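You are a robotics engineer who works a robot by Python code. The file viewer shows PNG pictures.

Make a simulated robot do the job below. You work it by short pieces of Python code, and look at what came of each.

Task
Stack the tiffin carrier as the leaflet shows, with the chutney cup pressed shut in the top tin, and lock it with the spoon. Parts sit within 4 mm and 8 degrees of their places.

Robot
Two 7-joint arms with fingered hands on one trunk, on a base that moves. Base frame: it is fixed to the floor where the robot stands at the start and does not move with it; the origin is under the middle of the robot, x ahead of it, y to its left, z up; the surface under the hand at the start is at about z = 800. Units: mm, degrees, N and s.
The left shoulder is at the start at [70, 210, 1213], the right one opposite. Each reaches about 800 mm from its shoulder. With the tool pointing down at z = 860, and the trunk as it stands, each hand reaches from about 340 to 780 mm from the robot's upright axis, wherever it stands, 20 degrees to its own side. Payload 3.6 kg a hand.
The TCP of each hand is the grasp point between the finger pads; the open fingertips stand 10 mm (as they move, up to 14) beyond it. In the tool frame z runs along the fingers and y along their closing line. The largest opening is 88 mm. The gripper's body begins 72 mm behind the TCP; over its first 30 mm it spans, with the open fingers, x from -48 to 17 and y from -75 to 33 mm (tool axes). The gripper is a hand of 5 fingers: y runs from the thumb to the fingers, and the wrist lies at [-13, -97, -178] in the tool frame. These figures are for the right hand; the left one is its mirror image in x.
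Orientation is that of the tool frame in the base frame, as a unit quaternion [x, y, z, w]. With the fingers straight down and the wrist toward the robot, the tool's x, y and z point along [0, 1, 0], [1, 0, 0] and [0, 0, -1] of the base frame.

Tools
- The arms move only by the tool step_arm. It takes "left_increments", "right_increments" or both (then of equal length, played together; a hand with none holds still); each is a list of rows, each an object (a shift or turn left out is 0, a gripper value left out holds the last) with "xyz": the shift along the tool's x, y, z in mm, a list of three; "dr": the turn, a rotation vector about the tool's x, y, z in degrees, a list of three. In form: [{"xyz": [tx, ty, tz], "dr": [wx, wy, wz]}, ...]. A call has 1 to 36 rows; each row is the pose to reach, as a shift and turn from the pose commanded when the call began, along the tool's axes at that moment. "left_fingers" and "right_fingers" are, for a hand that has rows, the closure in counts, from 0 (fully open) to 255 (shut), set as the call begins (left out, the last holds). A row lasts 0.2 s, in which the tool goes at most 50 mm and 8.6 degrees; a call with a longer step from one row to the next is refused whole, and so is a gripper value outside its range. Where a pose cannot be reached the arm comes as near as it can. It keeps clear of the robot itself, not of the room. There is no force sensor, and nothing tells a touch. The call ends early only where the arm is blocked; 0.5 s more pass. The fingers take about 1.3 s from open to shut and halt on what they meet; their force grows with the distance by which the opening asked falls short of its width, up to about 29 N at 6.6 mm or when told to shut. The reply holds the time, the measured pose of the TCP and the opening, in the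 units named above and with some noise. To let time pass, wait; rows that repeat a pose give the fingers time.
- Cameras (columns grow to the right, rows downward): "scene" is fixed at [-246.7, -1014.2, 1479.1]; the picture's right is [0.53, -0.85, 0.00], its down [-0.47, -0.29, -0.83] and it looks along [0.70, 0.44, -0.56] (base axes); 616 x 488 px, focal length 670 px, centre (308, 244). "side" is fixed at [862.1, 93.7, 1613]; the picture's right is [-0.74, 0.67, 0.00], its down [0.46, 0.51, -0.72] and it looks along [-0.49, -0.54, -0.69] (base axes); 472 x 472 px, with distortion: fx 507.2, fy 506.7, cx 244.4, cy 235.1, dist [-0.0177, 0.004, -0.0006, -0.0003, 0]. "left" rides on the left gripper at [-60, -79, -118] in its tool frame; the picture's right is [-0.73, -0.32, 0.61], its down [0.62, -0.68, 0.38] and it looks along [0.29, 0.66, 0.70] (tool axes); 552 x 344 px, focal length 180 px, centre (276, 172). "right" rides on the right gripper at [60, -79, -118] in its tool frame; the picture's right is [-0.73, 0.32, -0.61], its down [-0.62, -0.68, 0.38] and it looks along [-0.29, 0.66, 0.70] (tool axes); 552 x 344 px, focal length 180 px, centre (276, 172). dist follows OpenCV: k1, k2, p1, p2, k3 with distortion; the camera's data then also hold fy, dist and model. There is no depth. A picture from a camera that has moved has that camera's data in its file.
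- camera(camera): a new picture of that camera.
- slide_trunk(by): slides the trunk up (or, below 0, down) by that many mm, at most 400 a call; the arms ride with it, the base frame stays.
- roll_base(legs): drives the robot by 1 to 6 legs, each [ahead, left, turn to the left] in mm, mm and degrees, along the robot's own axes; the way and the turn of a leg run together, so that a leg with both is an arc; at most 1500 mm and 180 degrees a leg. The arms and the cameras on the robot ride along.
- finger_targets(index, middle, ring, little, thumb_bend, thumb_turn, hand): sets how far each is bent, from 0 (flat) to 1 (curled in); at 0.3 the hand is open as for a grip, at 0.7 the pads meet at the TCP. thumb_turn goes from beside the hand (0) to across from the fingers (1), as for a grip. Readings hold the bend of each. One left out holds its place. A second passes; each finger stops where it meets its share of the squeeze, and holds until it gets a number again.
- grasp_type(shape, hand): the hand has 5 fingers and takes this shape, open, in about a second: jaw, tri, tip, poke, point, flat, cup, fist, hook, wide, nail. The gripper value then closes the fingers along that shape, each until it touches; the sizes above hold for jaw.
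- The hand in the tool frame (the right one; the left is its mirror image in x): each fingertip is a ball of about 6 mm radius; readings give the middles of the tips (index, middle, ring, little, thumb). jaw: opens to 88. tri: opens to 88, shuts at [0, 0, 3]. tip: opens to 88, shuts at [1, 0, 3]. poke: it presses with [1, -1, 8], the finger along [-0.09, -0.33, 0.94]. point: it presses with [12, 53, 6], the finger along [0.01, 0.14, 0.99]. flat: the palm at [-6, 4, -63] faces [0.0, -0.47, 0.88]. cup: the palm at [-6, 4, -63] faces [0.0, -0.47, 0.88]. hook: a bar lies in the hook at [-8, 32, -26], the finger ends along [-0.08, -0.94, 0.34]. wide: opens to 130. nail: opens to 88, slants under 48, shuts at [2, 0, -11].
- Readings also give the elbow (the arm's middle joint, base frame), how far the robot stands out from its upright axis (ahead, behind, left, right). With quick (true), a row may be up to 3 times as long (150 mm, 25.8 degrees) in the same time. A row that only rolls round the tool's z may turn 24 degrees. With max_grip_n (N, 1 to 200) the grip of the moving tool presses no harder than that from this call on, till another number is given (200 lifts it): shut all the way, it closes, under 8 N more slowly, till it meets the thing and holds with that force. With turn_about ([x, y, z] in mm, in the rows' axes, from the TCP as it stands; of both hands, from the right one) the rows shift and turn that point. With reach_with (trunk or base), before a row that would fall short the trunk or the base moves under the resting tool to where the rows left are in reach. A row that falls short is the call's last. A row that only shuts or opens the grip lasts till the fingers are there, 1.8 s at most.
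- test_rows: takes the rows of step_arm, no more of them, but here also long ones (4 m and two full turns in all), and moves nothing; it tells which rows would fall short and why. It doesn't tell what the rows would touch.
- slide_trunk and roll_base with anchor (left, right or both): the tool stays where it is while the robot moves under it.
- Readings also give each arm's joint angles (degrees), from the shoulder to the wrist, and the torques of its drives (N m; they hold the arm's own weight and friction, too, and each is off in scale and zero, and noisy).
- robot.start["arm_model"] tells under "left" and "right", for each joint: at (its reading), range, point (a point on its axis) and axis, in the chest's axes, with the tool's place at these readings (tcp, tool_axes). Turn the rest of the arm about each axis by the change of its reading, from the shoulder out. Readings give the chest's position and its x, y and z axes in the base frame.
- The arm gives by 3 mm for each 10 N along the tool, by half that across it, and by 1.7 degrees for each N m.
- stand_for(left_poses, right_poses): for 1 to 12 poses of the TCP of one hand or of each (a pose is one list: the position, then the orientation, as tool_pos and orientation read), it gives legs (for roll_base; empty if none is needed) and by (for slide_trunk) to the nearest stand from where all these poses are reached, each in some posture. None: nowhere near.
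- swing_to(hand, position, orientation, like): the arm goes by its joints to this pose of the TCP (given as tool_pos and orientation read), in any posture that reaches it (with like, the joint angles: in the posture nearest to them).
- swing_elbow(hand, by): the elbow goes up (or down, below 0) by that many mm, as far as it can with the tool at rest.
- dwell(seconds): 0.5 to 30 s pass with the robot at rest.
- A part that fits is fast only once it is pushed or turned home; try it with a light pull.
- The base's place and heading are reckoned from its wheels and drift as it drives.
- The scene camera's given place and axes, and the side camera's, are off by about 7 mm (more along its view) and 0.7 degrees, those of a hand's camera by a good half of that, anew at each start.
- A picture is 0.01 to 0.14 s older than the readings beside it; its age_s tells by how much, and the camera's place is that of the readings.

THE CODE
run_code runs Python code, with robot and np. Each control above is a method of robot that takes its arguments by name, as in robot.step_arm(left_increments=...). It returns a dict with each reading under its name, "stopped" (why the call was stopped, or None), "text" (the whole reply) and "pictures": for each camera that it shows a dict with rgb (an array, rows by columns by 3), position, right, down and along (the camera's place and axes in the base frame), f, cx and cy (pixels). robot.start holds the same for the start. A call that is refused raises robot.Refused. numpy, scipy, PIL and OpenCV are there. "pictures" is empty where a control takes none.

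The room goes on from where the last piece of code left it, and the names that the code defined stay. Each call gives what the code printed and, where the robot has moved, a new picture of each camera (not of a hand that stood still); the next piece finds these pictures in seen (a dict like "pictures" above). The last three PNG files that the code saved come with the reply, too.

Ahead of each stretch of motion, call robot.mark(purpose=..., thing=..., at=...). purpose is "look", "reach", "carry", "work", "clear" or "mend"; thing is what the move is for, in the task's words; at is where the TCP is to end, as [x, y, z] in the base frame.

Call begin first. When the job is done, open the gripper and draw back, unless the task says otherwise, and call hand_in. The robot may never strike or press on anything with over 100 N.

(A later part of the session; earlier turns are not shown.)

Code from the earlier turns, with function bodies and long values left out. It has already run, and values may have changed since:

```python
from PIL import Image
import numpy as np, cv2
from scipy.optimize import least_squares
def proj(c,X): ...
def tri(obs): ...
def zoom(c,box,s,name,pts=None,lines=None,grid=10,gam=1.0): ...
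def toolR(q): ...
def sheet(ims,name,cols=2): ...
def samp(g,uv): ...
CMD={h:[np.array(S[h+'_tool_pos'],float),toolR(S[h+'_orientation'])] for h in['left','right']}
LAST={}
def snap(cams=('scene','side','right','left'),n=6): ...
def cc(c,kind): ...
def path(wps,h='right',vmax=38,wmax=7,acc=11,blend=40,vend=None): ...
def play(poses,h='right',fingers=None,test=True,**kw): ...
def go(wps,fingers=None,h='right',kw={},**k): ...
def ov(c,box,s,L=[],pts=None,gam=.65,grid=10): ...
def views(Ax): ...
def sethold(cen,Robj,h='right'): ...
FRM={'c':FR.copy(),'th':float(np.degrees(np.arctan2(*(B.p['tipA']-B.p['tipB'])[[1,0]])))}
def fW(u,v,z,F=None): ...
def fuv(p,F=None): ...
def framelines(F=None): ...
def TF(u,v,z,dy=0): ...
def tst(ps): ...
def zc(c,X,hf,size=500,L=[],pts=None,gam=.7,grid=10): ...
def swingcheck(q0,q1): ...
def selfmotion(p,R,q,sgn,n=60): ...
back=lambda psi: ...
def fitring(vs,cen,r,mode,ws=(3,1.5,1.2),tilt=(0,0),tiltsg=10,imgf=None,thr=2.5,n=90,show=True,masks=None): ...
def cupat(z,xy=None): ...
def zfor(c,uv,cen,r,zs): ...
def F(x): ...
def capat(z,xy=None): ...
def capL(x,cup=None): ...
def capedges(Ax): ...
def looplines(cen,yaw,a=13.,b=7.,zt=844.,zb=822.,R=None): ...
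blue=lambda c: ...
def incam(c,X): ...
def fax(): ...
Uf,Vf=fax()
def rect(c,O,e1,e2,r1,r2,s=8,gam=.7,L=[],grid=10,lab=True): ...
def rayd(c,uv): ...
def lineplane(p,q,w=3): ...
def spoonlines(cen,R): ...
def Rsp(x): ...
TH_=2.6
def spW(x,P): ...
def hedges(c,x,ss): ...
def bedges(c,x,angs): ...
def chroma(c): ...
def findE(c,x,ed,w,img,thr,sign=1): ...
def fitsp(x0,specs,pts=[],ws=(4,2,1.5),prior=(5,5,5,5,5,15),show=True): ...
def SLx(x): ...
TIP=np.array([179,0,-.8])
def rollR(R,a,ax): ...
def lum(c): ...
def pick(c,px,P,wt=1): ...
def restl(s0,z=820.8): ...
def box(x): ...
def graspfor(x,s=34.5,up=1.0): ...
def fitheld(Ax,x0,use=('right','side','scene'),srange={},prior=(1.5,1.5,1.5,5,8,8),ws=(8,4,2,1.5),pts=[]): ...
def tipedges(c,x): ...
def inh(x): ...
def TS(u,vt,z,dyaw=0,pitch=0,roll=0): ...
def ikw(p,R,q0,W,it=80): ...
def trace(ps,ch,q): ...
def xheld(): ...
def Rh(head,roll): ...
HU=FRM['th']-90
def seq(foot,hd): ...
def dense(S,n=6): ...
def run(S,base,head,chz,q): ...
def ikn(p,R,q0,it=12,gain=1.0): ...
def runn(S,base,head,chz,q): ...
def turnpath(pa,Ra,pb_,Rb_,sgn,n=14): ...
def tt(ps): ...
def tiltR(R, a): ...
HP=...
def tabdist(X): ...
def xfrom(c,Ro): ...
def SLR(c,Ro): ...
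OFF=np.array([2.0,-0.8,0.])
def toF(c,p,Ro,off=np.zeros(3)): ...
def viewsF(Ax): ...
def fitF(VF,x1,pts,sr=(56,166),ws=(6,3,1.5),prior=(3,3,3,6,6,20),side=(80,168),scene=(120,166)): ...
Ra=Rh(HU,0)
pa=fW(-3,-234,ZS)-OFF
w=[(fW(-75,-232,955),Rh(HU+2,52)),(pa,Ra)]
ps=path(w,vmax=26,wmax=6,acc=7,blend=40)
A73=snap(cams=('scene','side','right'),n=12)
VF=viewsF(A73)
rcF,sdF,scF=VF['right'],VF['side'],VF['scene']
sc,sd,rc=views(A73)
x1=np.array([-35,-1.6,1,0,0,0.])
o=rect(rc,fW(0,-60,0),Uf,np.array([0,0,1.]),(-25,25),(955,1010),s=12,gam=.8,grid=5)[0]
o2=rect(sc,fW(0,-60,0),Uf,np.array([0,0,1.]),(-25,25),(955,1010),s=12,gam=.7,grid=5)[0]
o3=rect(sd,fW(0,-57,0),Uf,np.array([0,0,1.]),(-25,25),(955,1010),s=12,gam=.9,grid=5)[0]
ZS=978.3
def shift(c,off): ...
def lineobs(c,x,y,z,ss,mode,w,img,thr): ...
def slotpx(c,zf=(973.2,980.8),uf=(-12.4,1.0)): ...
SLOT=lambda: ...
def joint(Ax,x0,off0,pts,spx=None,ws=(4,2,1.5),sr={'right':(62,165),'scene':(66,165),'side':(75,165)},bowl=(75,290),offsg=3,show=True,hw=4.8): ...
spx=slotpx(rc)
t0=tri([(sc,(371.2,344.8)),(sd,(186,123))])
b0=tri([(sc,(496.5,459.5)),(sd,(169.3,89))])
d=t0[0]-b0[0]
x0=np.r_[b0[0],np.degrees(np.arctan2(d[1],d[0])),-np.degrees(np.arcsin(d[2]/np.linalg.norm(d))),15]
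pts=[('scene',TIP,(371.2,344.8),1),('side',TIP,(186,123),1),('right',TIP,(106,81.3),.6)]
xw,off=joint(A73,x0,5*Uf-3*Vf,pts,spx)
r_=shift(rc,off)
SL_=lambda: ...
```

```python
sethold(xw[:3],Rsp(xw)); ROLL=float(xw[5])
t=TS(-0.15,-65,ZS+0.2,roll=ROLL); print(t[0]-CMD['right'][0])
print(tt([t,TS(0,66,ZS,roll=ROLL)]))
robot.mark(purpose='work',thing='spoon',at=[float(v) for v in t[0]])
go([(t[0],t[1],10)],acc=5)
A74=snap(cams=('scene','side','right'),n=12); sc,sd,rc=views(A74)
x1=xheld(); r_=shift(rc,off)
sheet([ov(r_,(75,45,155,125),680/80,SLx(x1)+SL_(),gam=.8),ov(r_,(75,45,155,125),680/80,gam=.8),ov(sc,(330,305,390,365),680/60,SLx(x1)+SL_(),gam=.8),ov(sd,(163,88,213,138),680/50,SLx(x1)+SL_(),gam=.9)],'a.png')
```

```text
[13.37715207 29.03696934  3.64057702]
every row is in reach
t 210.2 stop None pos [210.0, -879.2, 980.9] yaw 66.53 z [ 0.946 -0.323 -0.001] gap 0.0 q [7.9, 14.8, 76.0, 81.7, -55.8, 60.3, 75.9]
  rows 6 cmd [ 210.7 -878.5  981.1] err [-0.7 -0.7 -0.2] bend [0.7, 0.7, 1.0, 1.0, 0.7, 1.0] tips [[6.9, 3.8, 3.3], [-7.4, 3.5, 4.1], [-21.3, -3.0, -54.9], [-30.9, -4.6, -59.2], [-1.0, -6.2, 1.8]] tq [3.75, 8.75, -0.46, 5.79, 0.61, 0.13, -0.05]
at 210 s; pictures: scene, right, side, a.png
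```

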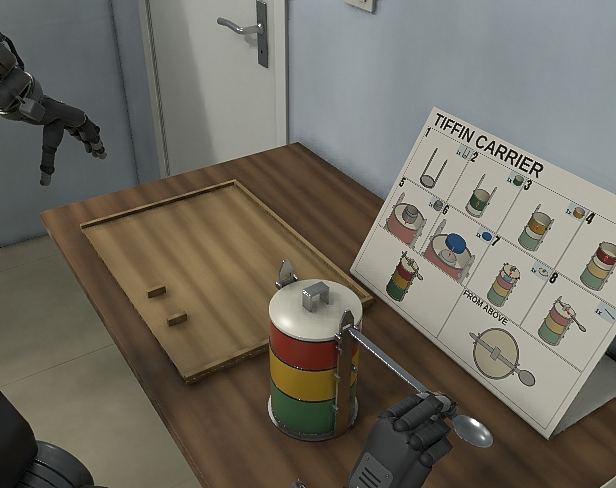

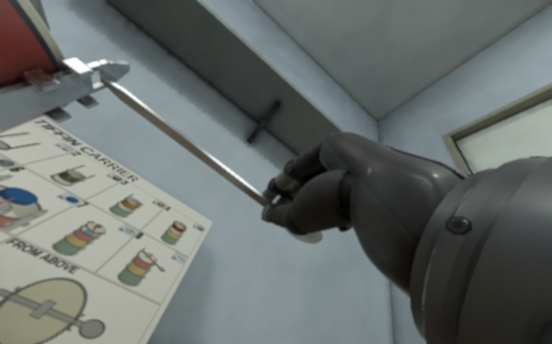

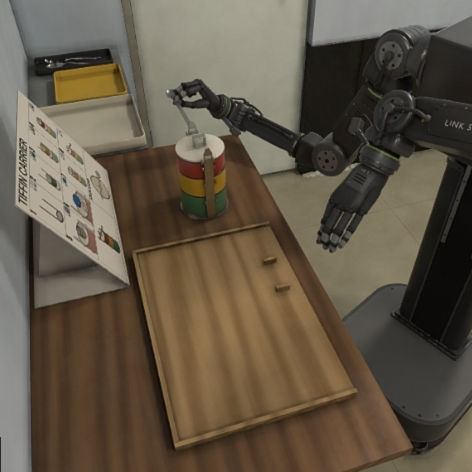

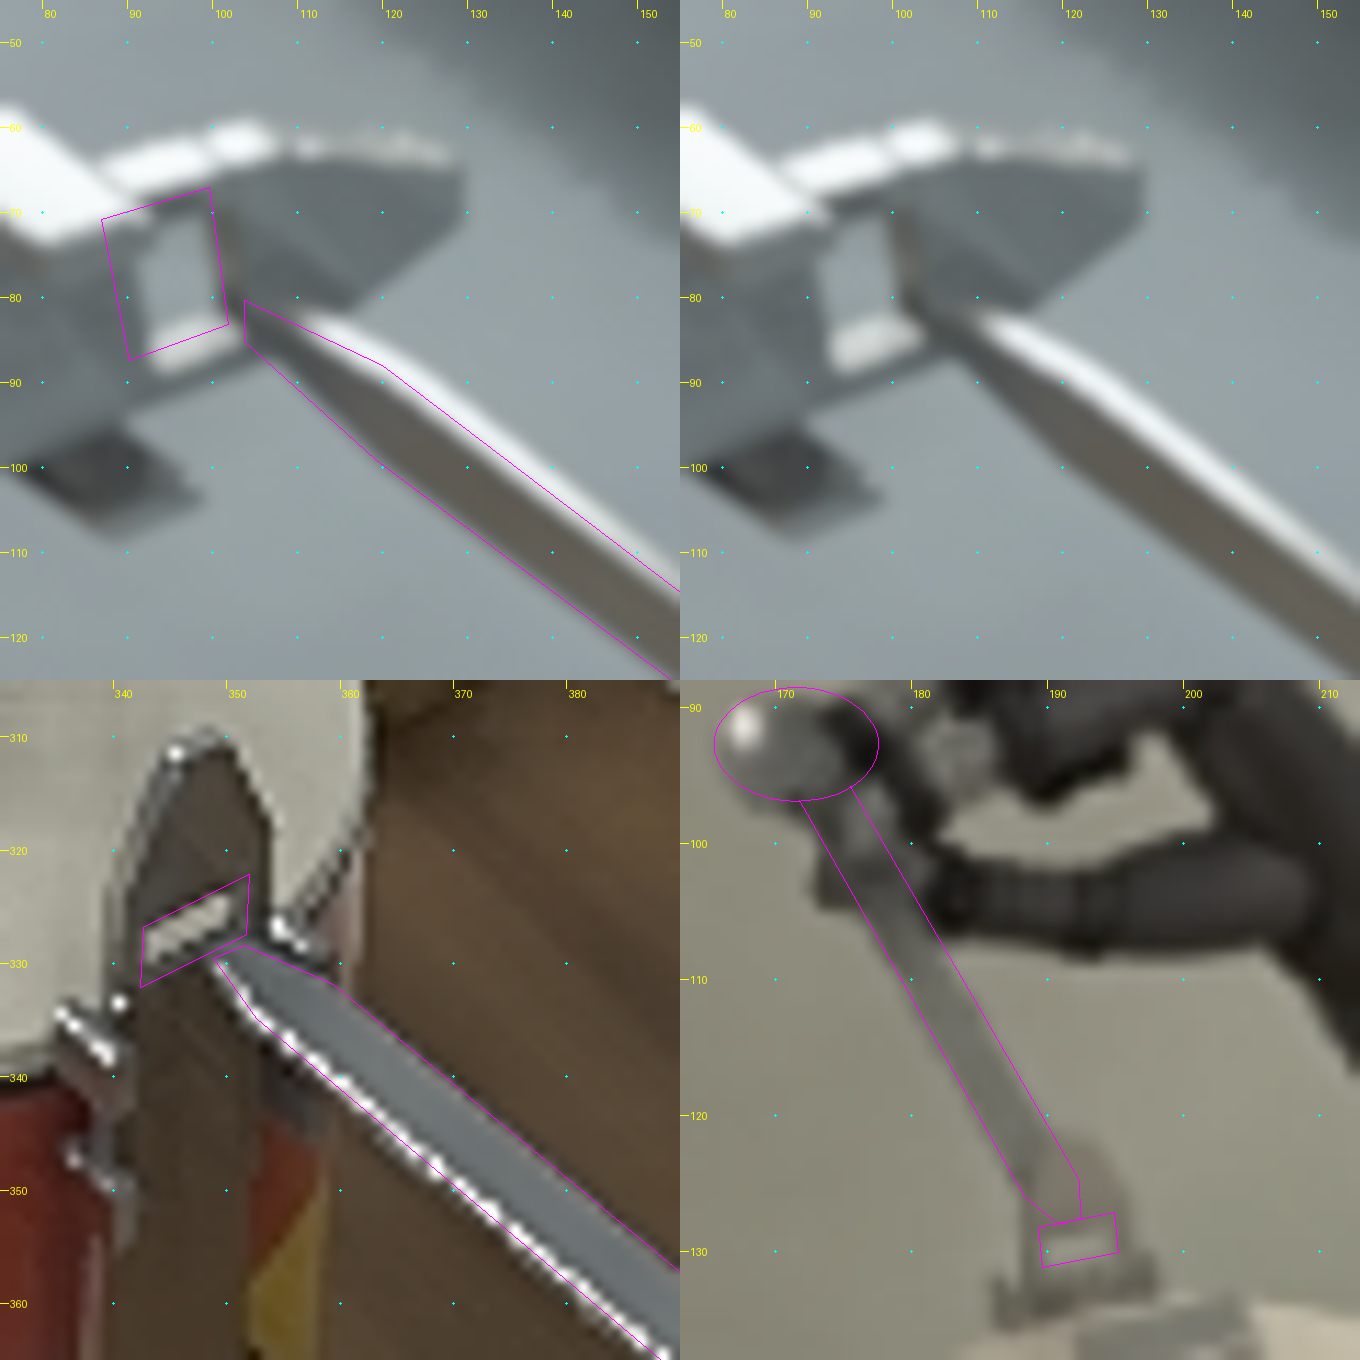

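```python
spx=[(90.2,73.0),(102.2,68.8),(93.0,89.0),(104.6,84.8)]
xw2,off2=joint(A74,x1,off,[('scene',TIP,(350.7,329.2),.7),('right',TIP,(106,82),.3)],spx,ws=(2.5,1.5),sr={'right':(62,165),'scene':(66,165),'side':(70,145)})
r_=shift(rc,off2)
sheet([ov(r_,(75,45,155,125),680/80,SLx(xw2)+SL_()+[spW(xw2,[[170,0,-1.3],[184,0,-1.3]])],gam=.8),ov(sc,(330,305,390,365),680/60,SLx(xw2)+SL_()+[spW(xw2,[[170,0,-1.3],[184,0,-1.3]])],gam=.8)],'a.png')
for v in (-60,57): 
    a=spW(xw2,[[179,0,-1.3]])[0]; d=Rsp(xw2)[:,0]; P=a+d*(v-fuv(a)[1])/(d@Vf); print('axis at v',v,fuv(P).round(1),P[2].round(1))
A_o=rect(sc,fW(0,57,0),Uf,np.array([0,0,1.]),(-25,25),(955,1010),s=12,gam=.7,grid=5)[0]
A_o2=rect(sd,fW(0,60,0),Uf,np.array([0,0,1.]),(-25,25),(955,1010),s=12,gam=.7,grid=5)[0]
sheet([A_o,A_o2],'b.png')
```

```text
tip uvz [ -0.5 -64.6] 979.5 bowl [  -0.7 -243.6] 979.1 yaw-th -0.07 pitch -0.12 roll 5.3 off uvz [-2.9 -7.  -5.7] n 177 rms 0.3
axis at v -60 [ -0.5 -60. ] 979.5
axis at v 57 [-0.4 57. ] 979.7
at 210 s; pictures: a.png, b.png
```

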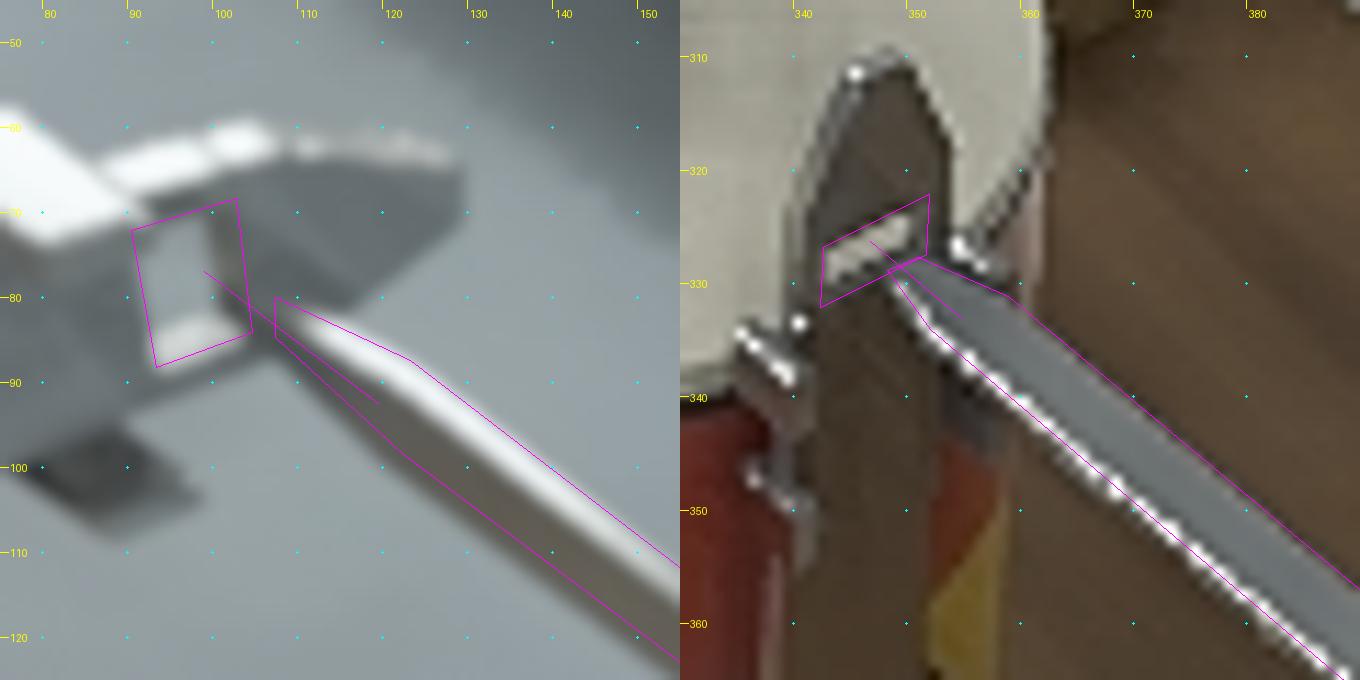

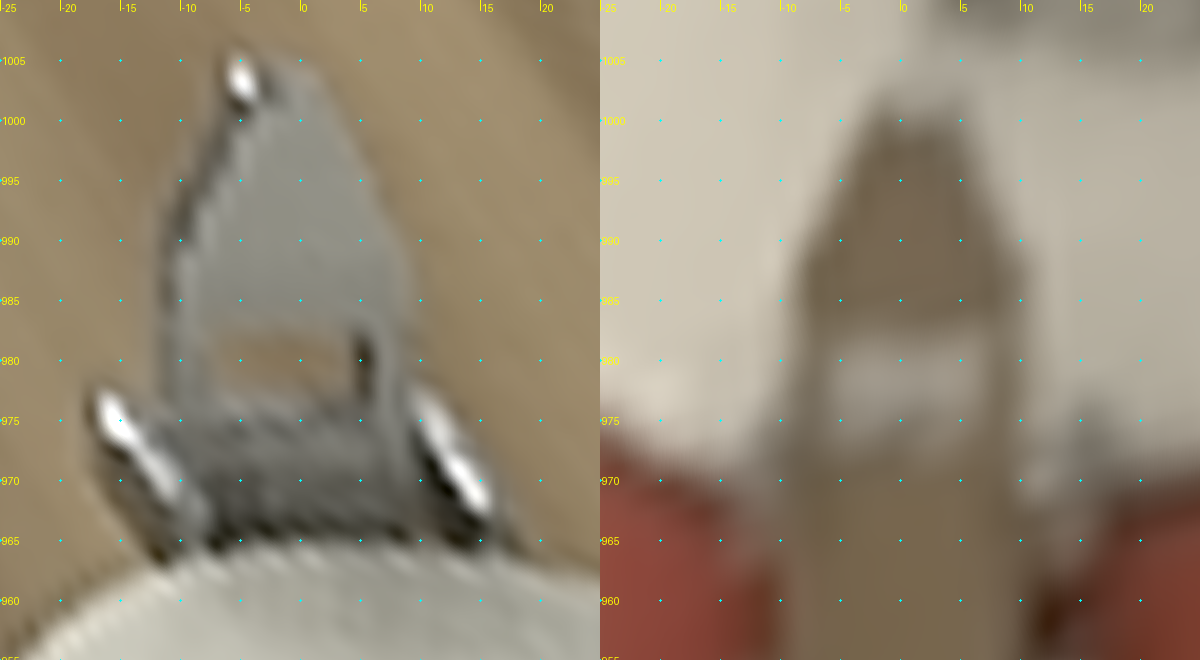

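```python
sethold(xw2[:3],Rsp(xw2))
t=TS(-0.1,-52,ZS+0.2,roll=ROLL)
robot.mark(purpose='work',thing='spoon',at=[float(v) for v in t[0]])
go([(t[0],t[1],6)],acc=5)
A75=snap(cams=('scene','side','right'),n=10); sc,sd,rc=views(A75)
x1=xheld(); r_=shift(rc,off2)
sheet([ov(r_,(85,55,165,135),680/80,gam=.8),ov(sc,(325,300,385,360),680/60,gam=.8),ov(sc,(265,255,385,375),680/120,SLx(x1)+framelines(),gam=.8),ov(sd,(168,103,223,168),680/65,SLx(x1)+framelines(),gam=.9)],'a.png')
```

```text
t 211.4 stop None pos [215.5, -868.9, 980.3] yaw 57.54 z [ 0.948 -0.318 -0.004] gap 0.0 q [7.9, 13.2, 75.2, 83.7, -56.1, 59.6, 75.6]
  rows 4 cmd [ 215.8 -867.   980.5] err [-0.3 -1.9 -0.2] bend [0.7, 0.71, 1.0, 1.0, 0.7, 1.0] tips [[6.9, 5.4, 2.9], [-7.4, 3.5, 4.1], [-21.3, -3.0, -54.9], [-30.9, -4.6, -59.2], [-1.0, -6.2, 1.8]] tq [4.0, 7.9, -1.4, 6.48, 0.44, 0.69, 0.1]
at 211 s; pictures: scene, right, side, a.png
```

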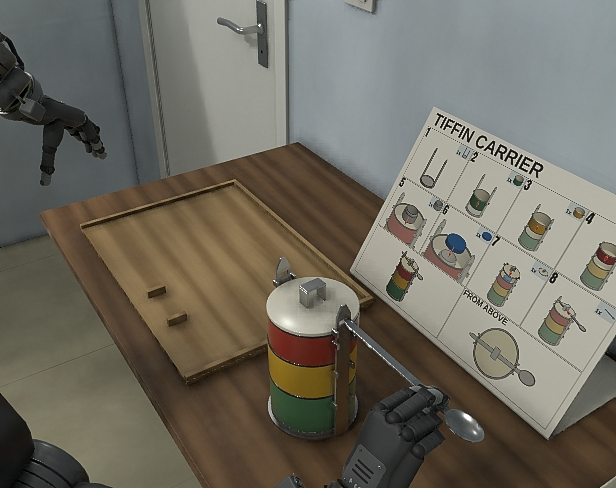

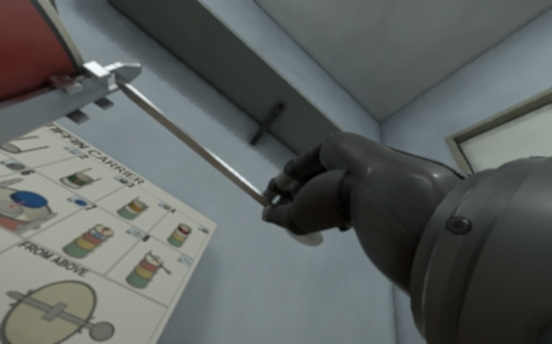

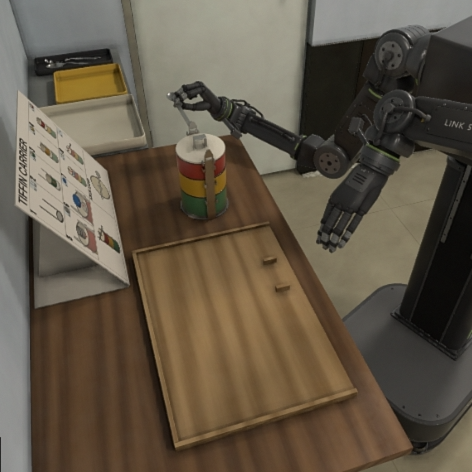

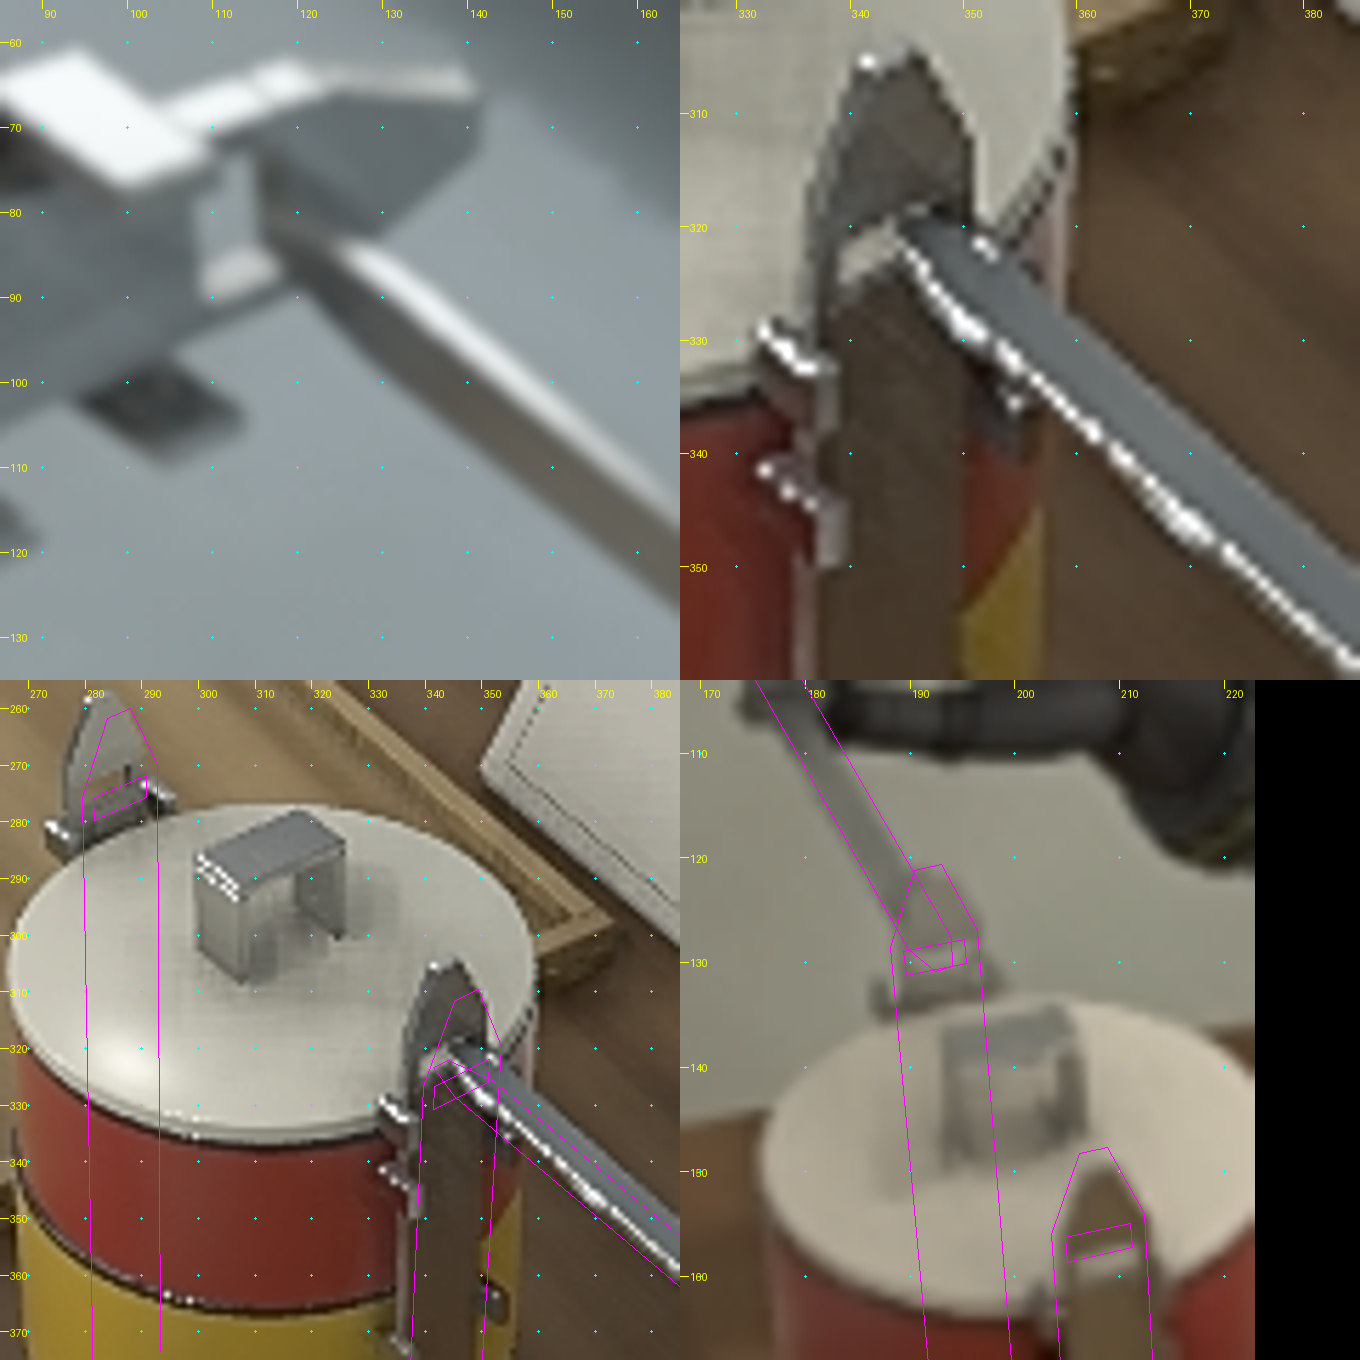

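```python
t=TS(-0.1,-64.5,ZS-1.3,roll=ROLL)
robot.mark(purpose='mend',thing='spoon',at=[float(v) for v in t[0]])
go([(t[0],t[1],3.5)],acc=3)
A76=snap(cams=('scene','side','right'),n=12); sc,sd,rc=views(A76)
x1=xheld(); r_=shift(rc,off2)
sheet([ov(r_,(75,45,155,125),680/80,SL_(),gam=.8),ov(sc,(330,305,390,365),680/60,SL_(),gam=.8),ov(sc,(255,255,455,455),680/200,SLx(x1)+framelines(),gam=.8),ov(sd,(158,83,243,168),680/85,SLx(x1)+framelines(),gam=.9)],'a.png')
d=np.abs(A76['scene']['f32']-A74['scene']['f32']).mean(2); Image.fromarray(np.clip(d[240:460,250:420]*5,0,255).astype(np.uint8)).resize((680,880)).save('b.png')
```

```text
t 212.8 stop None pos [211.2, -878.8, 978.4] yaw 64.73 z [ 0.948 -0.32  -0.002] gap 0.0 q [7.8, 15.2, 75.7, 80.8, -55.3, 60.7, 75.1]
  rows 5 cmd [ 211.3 -878.7  979. ] err [-0.1 -0.1 -0.6] bend [0.7, 0.7, 1.0, 1.0, 0.7, 1.0] tips [[6.9, 3.9, 3.5], [-7.4, 3.5, 4.1], [-21.3, -3.0, -54.9], [-30.9, -4.6, -59.2], [-1.0, -6.2, 1.8]] tq [3.65, 9.72, -0.28, 5.74, 0.56, 0.12, -0.01]
at 213 s; pictures: scene, right, side, a.png, b.png
```

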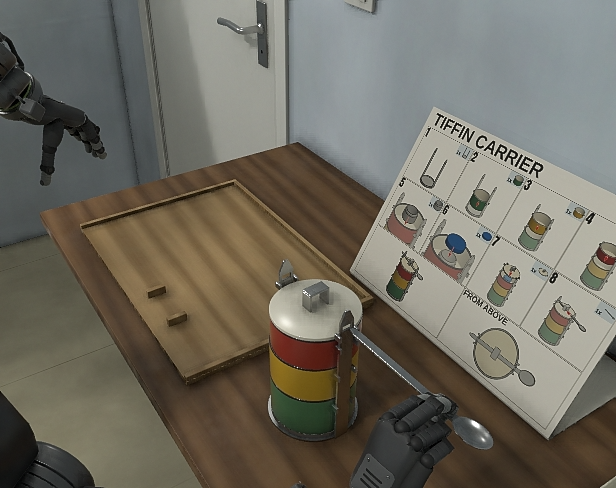

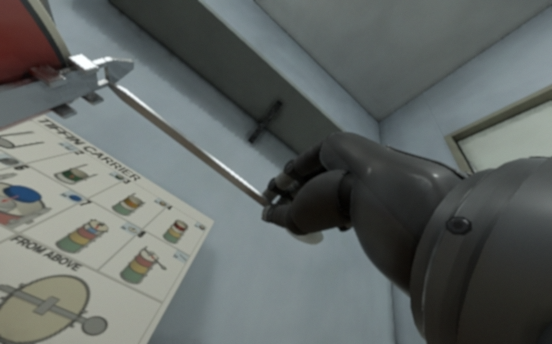

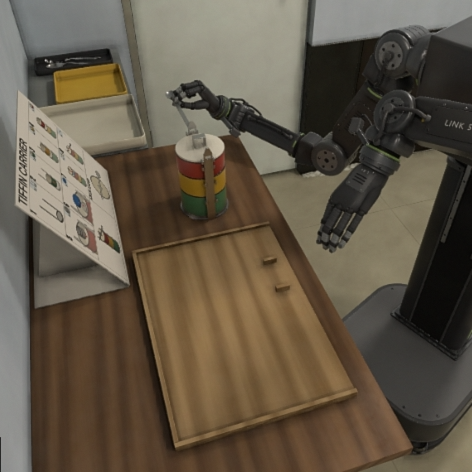

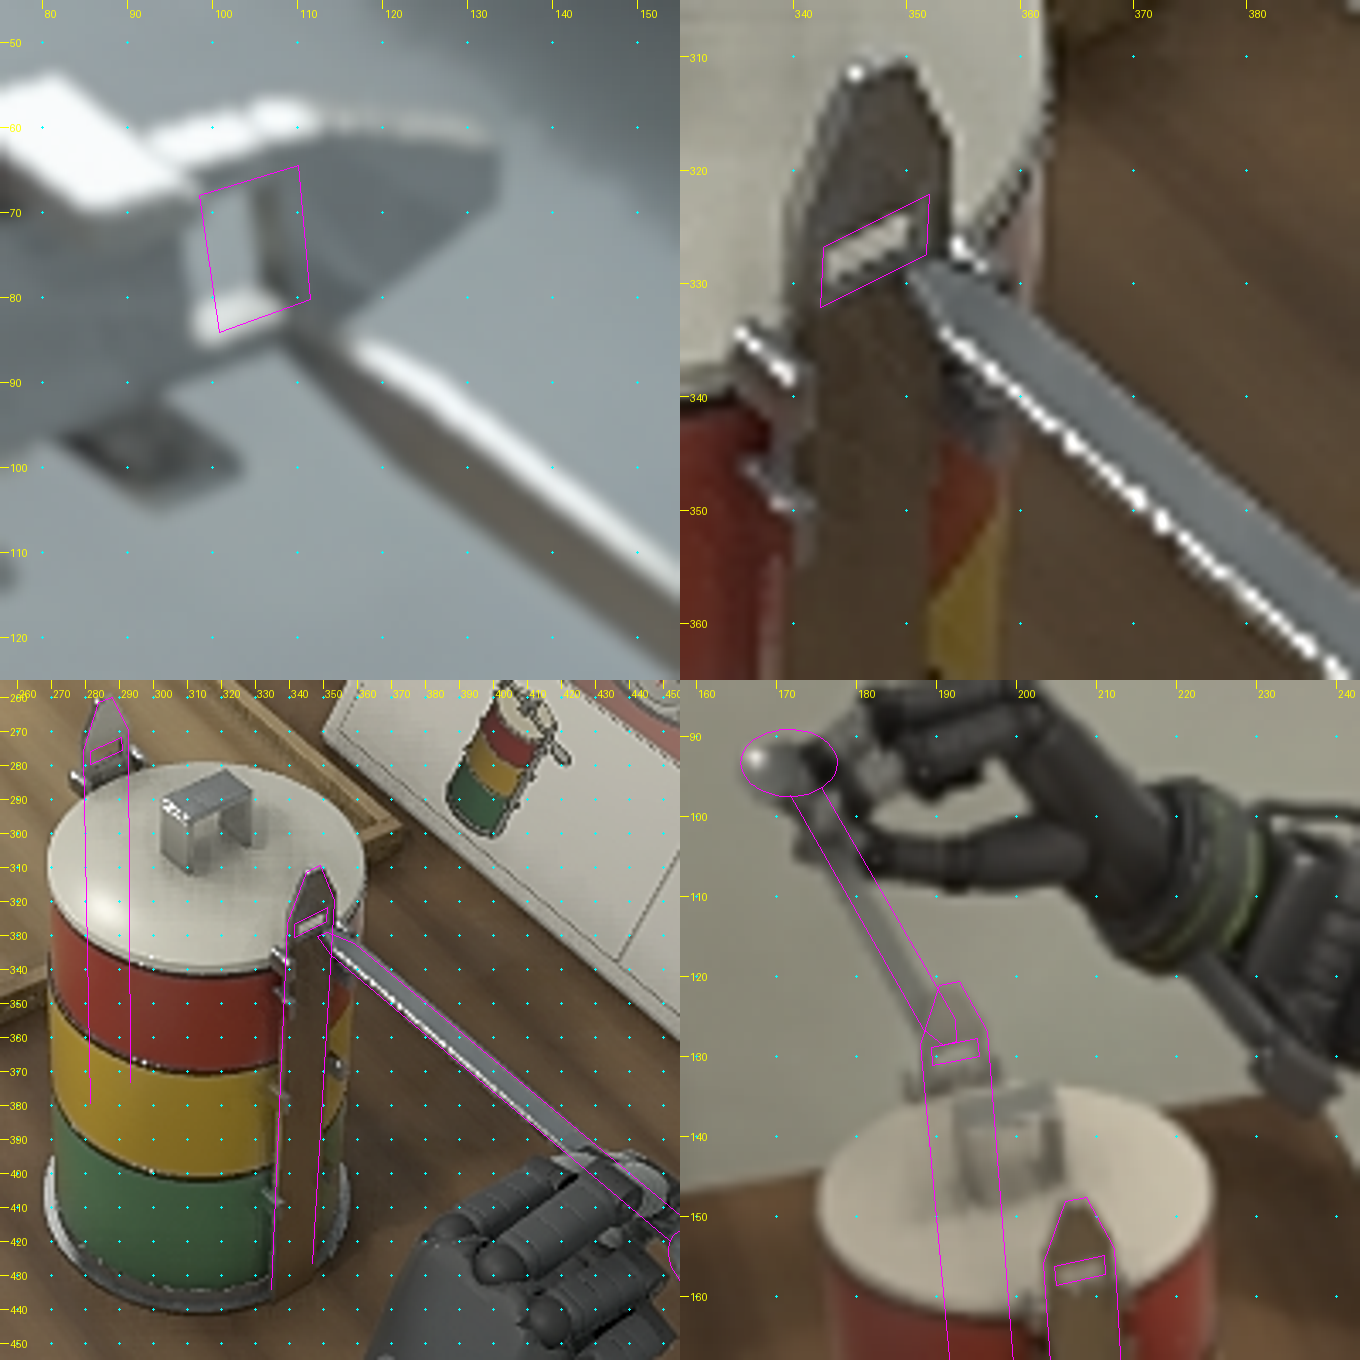

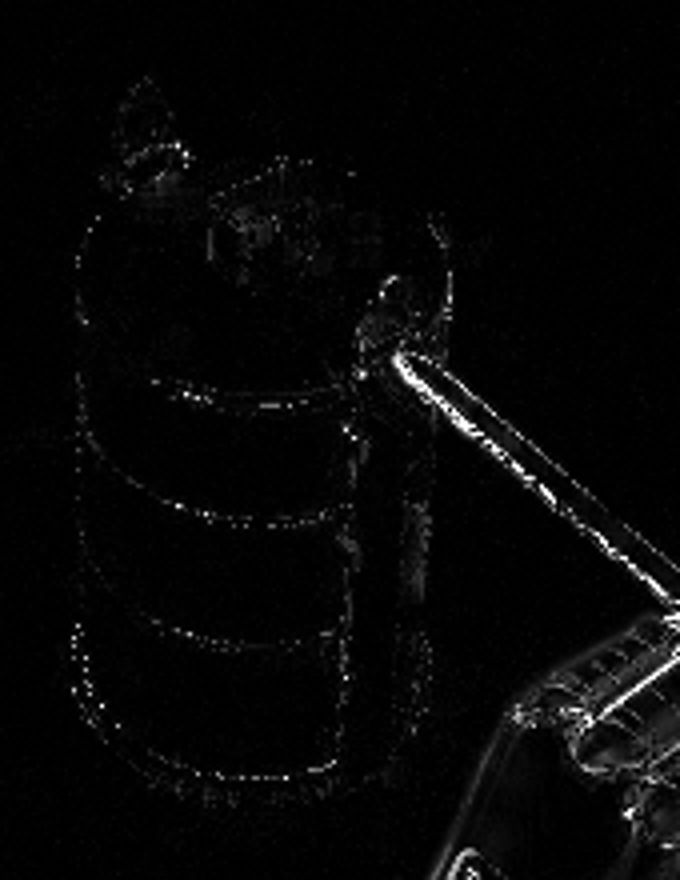

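```python
def rectslot(c,v=-60,s=16,L=[]): return rect(c,fW(0,v,0),Uf,np.array([0,0,1.]),(-20,22),(960,1002),s=s,gam=.9,grid=5,L=L)[0]
spx=[(95.9,69.3),(107.6,65.7),(98.2,85.6),(109.4,81.6)]
xw3,off3=joint(A76,x1,off2,[('scene',TIP,(351.6,329),.5)],spx,ws=(3,1.5),sr={'right':(62,165),'scene':(66,165),'side':(70,145)})
r_=shift(rc,off3)
def ext(x): return [spW(x,[[165,y,z],[179+(-60-fuv(spW(x,[TIP])[0])[1]),y,z]]) for y,z in[(5,0),(-5,-TH_),(-5,0),(5,-TH_)]]
r74=shift(cc(A74['right'],'right'),off2)
sheet([rectslot(r_,L=SL_()+ext(xw3)),rectslot(sc,L=SL_()+ext(xw3)),rectslot(r74,L=SL_()+ext(xw2)),rectslot(cc(A74['scene'],'scene'),L=SL_()+ext(xw2))],'a.png')
```

```text
tip uvz [  2.  -64.5] 977.3 bowl [   0.8 -243.5] 975.5 yaw-th -0.39 pitch -0.57 roll 5.6 off uvz [-5.1 -8.5 -5.5] n 178 rms 0.23
at 213 s; pictures: a.png
```

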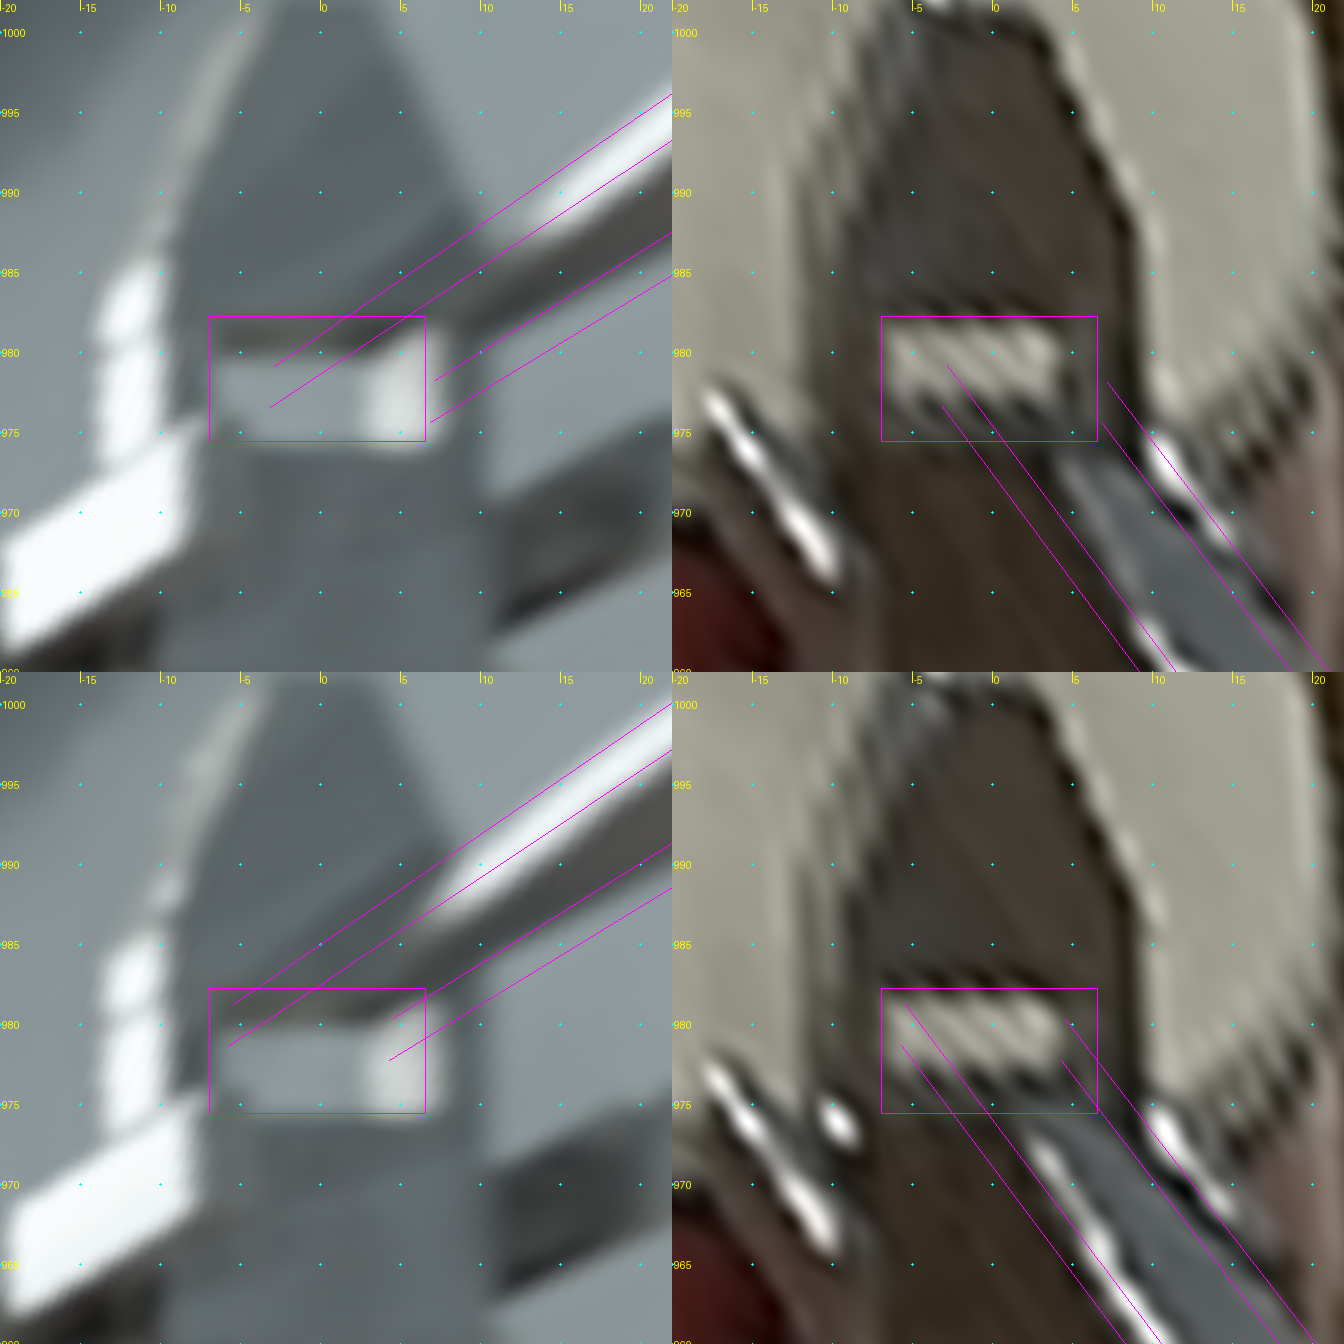

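```python
xb_=xw3.copy(); xb_[:3]+=-0.4*Uf+[0,0,.5]
sethold(xb_[:3],Rsp(xb_)); ROLL=float(xw3[5])
t=TS(-0.1,-56,ZS-0.6,roll=ROLL)
robot.mark(purpose='work',thing='spoon',at=[float(v) for v in t[0]])
go([(t[0],t[1],3)],acc=3)
A77=snap(cams=('scene','side','right'),n=10); sc,sd,rc=views(A77)
x1=xheld(); r_=shift(rc,off3)
d=np.abs(A77['scene']['f32']-A76['scene']['f32']).mean(2); dd=Image.fromarray(np.clip(d[250:420,240:410]*4,0,255).astype(np.uint8)).resize((680,680)).convert('RGB')
sheet([ov(r_,(85,50,165,130),680/80,gam=.8),ov(sc,(325,300,385,360),680/60,SL_(),gam=.8),dd,ov(sd,(168,103,223,168),680/65,SLx(x1)+framelines(),gam=.9)],'a.png')
```

```text
t 214.2 stop None pos [212.2, -872.1, 979.8] yaw 63.8 z [ 0.95  -0.312 -0.004] gap 0.0 q [7.3, 14.3, 75.2, 82.7, -55.5, 60.4, 75.4]
  rows 4 cmd [ 213.7 -870.4  980.2] err [-1.5 -1.7 -0.4] bend [0.7, 0.71, 1.0, 1.0, 0.7, 1.0] tips [[7.1, 5.7, 3.0], [-7.4, 3.5, 4.1], [-21.3, -3.0, -54.9], [-30.9, -4.6, -59.2], [-0.9, -7.0, 2.6]] tq [3.83, 8.94, -1.2, 5.93, 0.6, 0.81, 0.05]
at 214 s; pictures: scene, right, side, a.png
```

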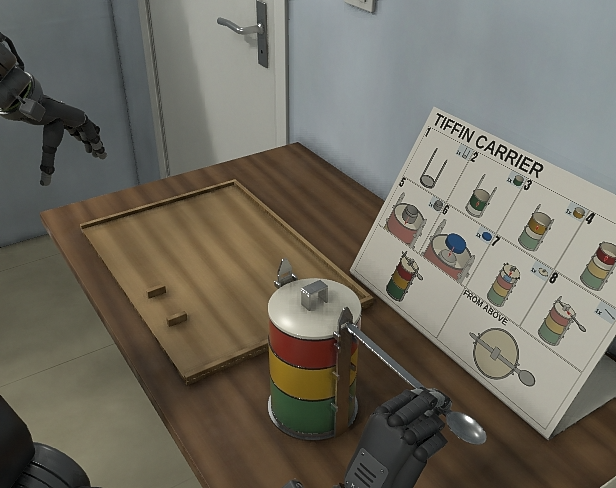

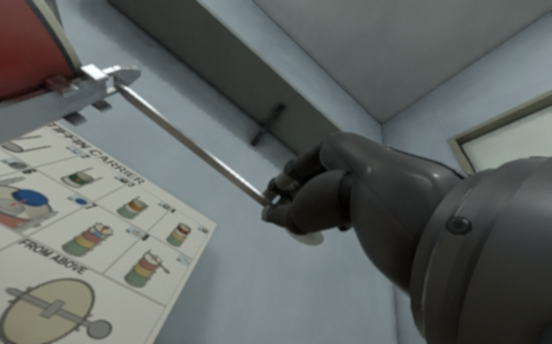

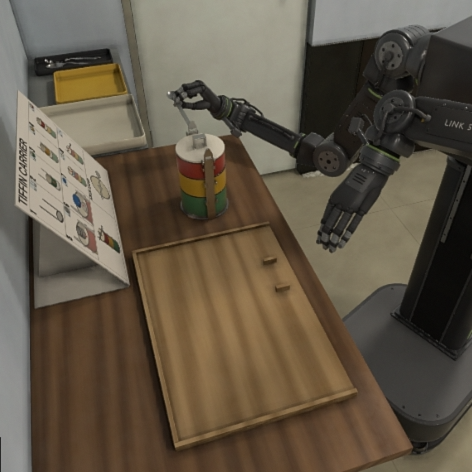

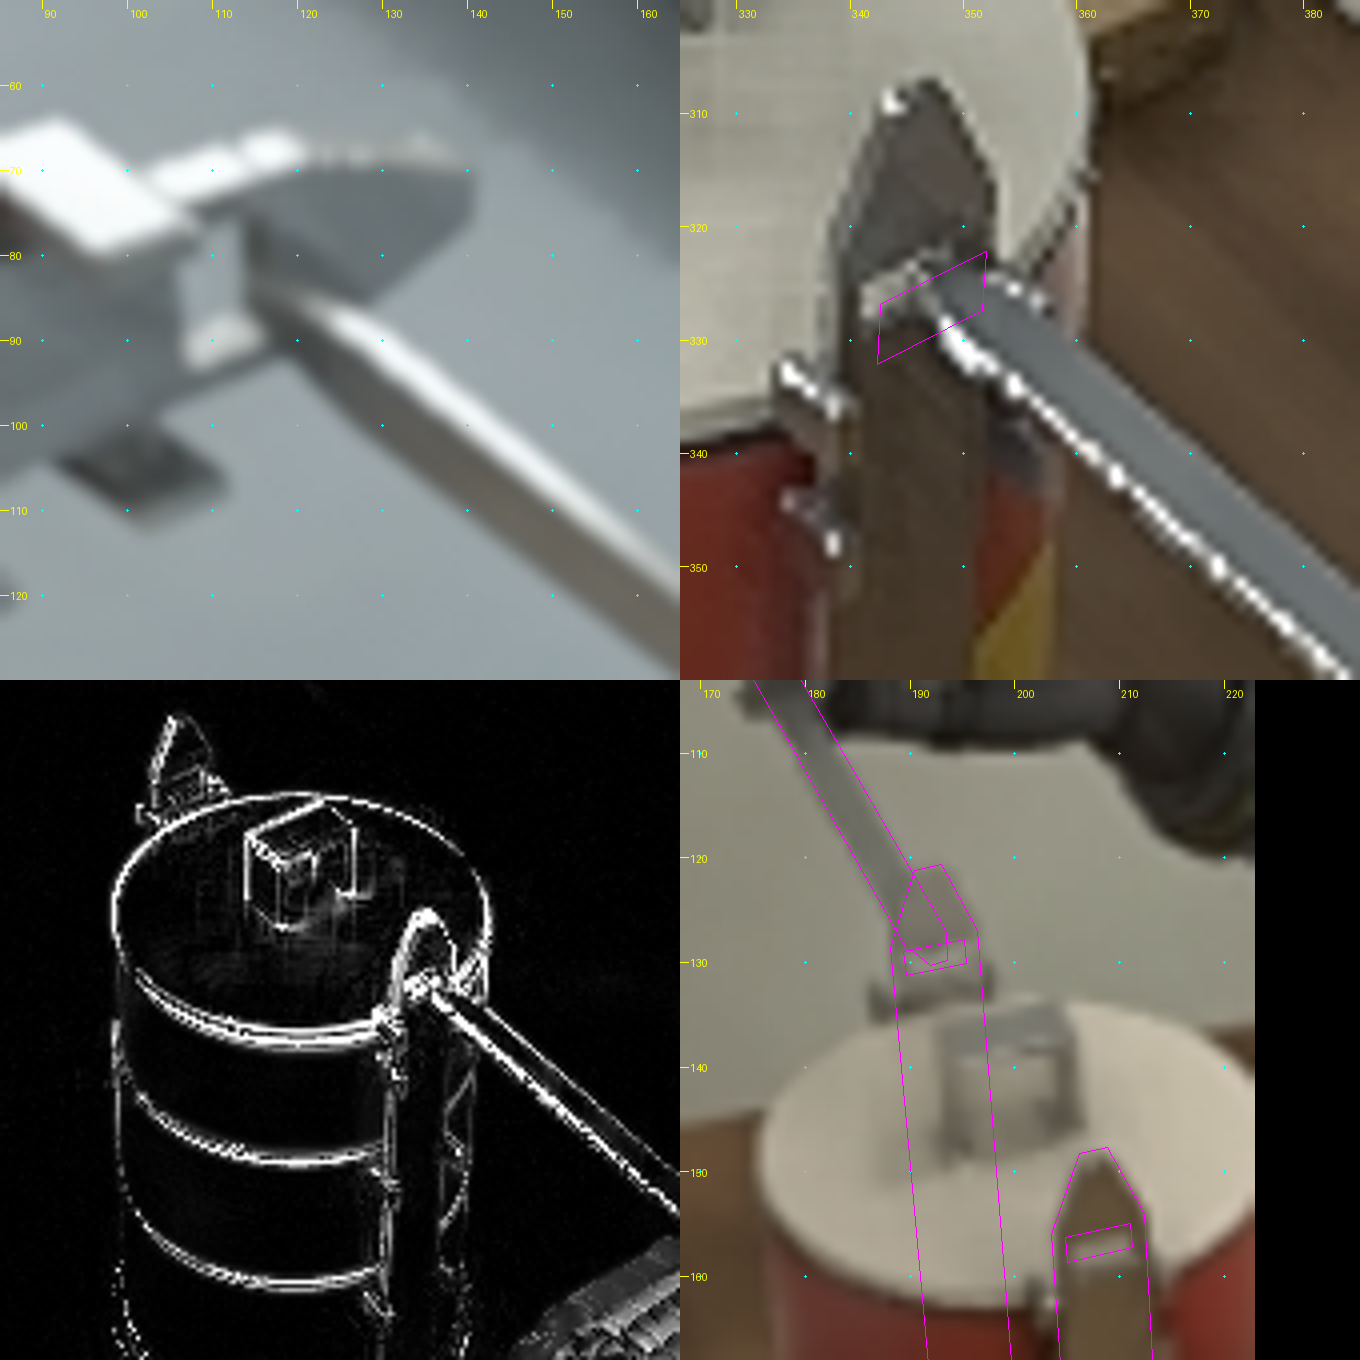

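```python
A77=snap(cams=('scene','side','right'),n=30); sc,sd,rc=views(A77)
def enh(c,box,s,lo,hi):
    f=c['f32'][box[1]:box[3],box[0]:box[2]]; g=np.clip((f-lo)/(hi-lo),0,1)*255
    full=np.zeros_like(c['rgb']); full[box[1]:box[3],box[0]:box[2]]=g.astype(np.uint8); return zoom(full,box,s,None,grid=5)
r75=cc(A75['right'],'right'); s75=cc(A75['scene'],'scene')
sheet([enh(rc,(100,68,134,102),20,40,150),enh(sc,(336,314,360,338),680/24,20,170),enh(r75,(100,64,134,98),20,40,150),enh(s75,(334,311,358,335),680/24,20,170)],'a.png')
sheet([enh(sd,(182,118,202,138),34,70,150),enh(cc(A76['side'],'side'),(182,118,202,138),34,70,150)],'b.png')
print(toolR(LAST['right_orientation']).round(3),CMD['right'][1].round(3))
```

```text
[[ 0.312  0.012  0.95 ]
 [ 0.95   0.024 -0.312]
 [-0.027  1.    -0.004]] [[ 0.312  0.009  0.95 ]
 [ 0.95   0.025 -0.312]
 [-0.026  1.    -0.001]]
at 214 s; pictures: a.png, b.png
```

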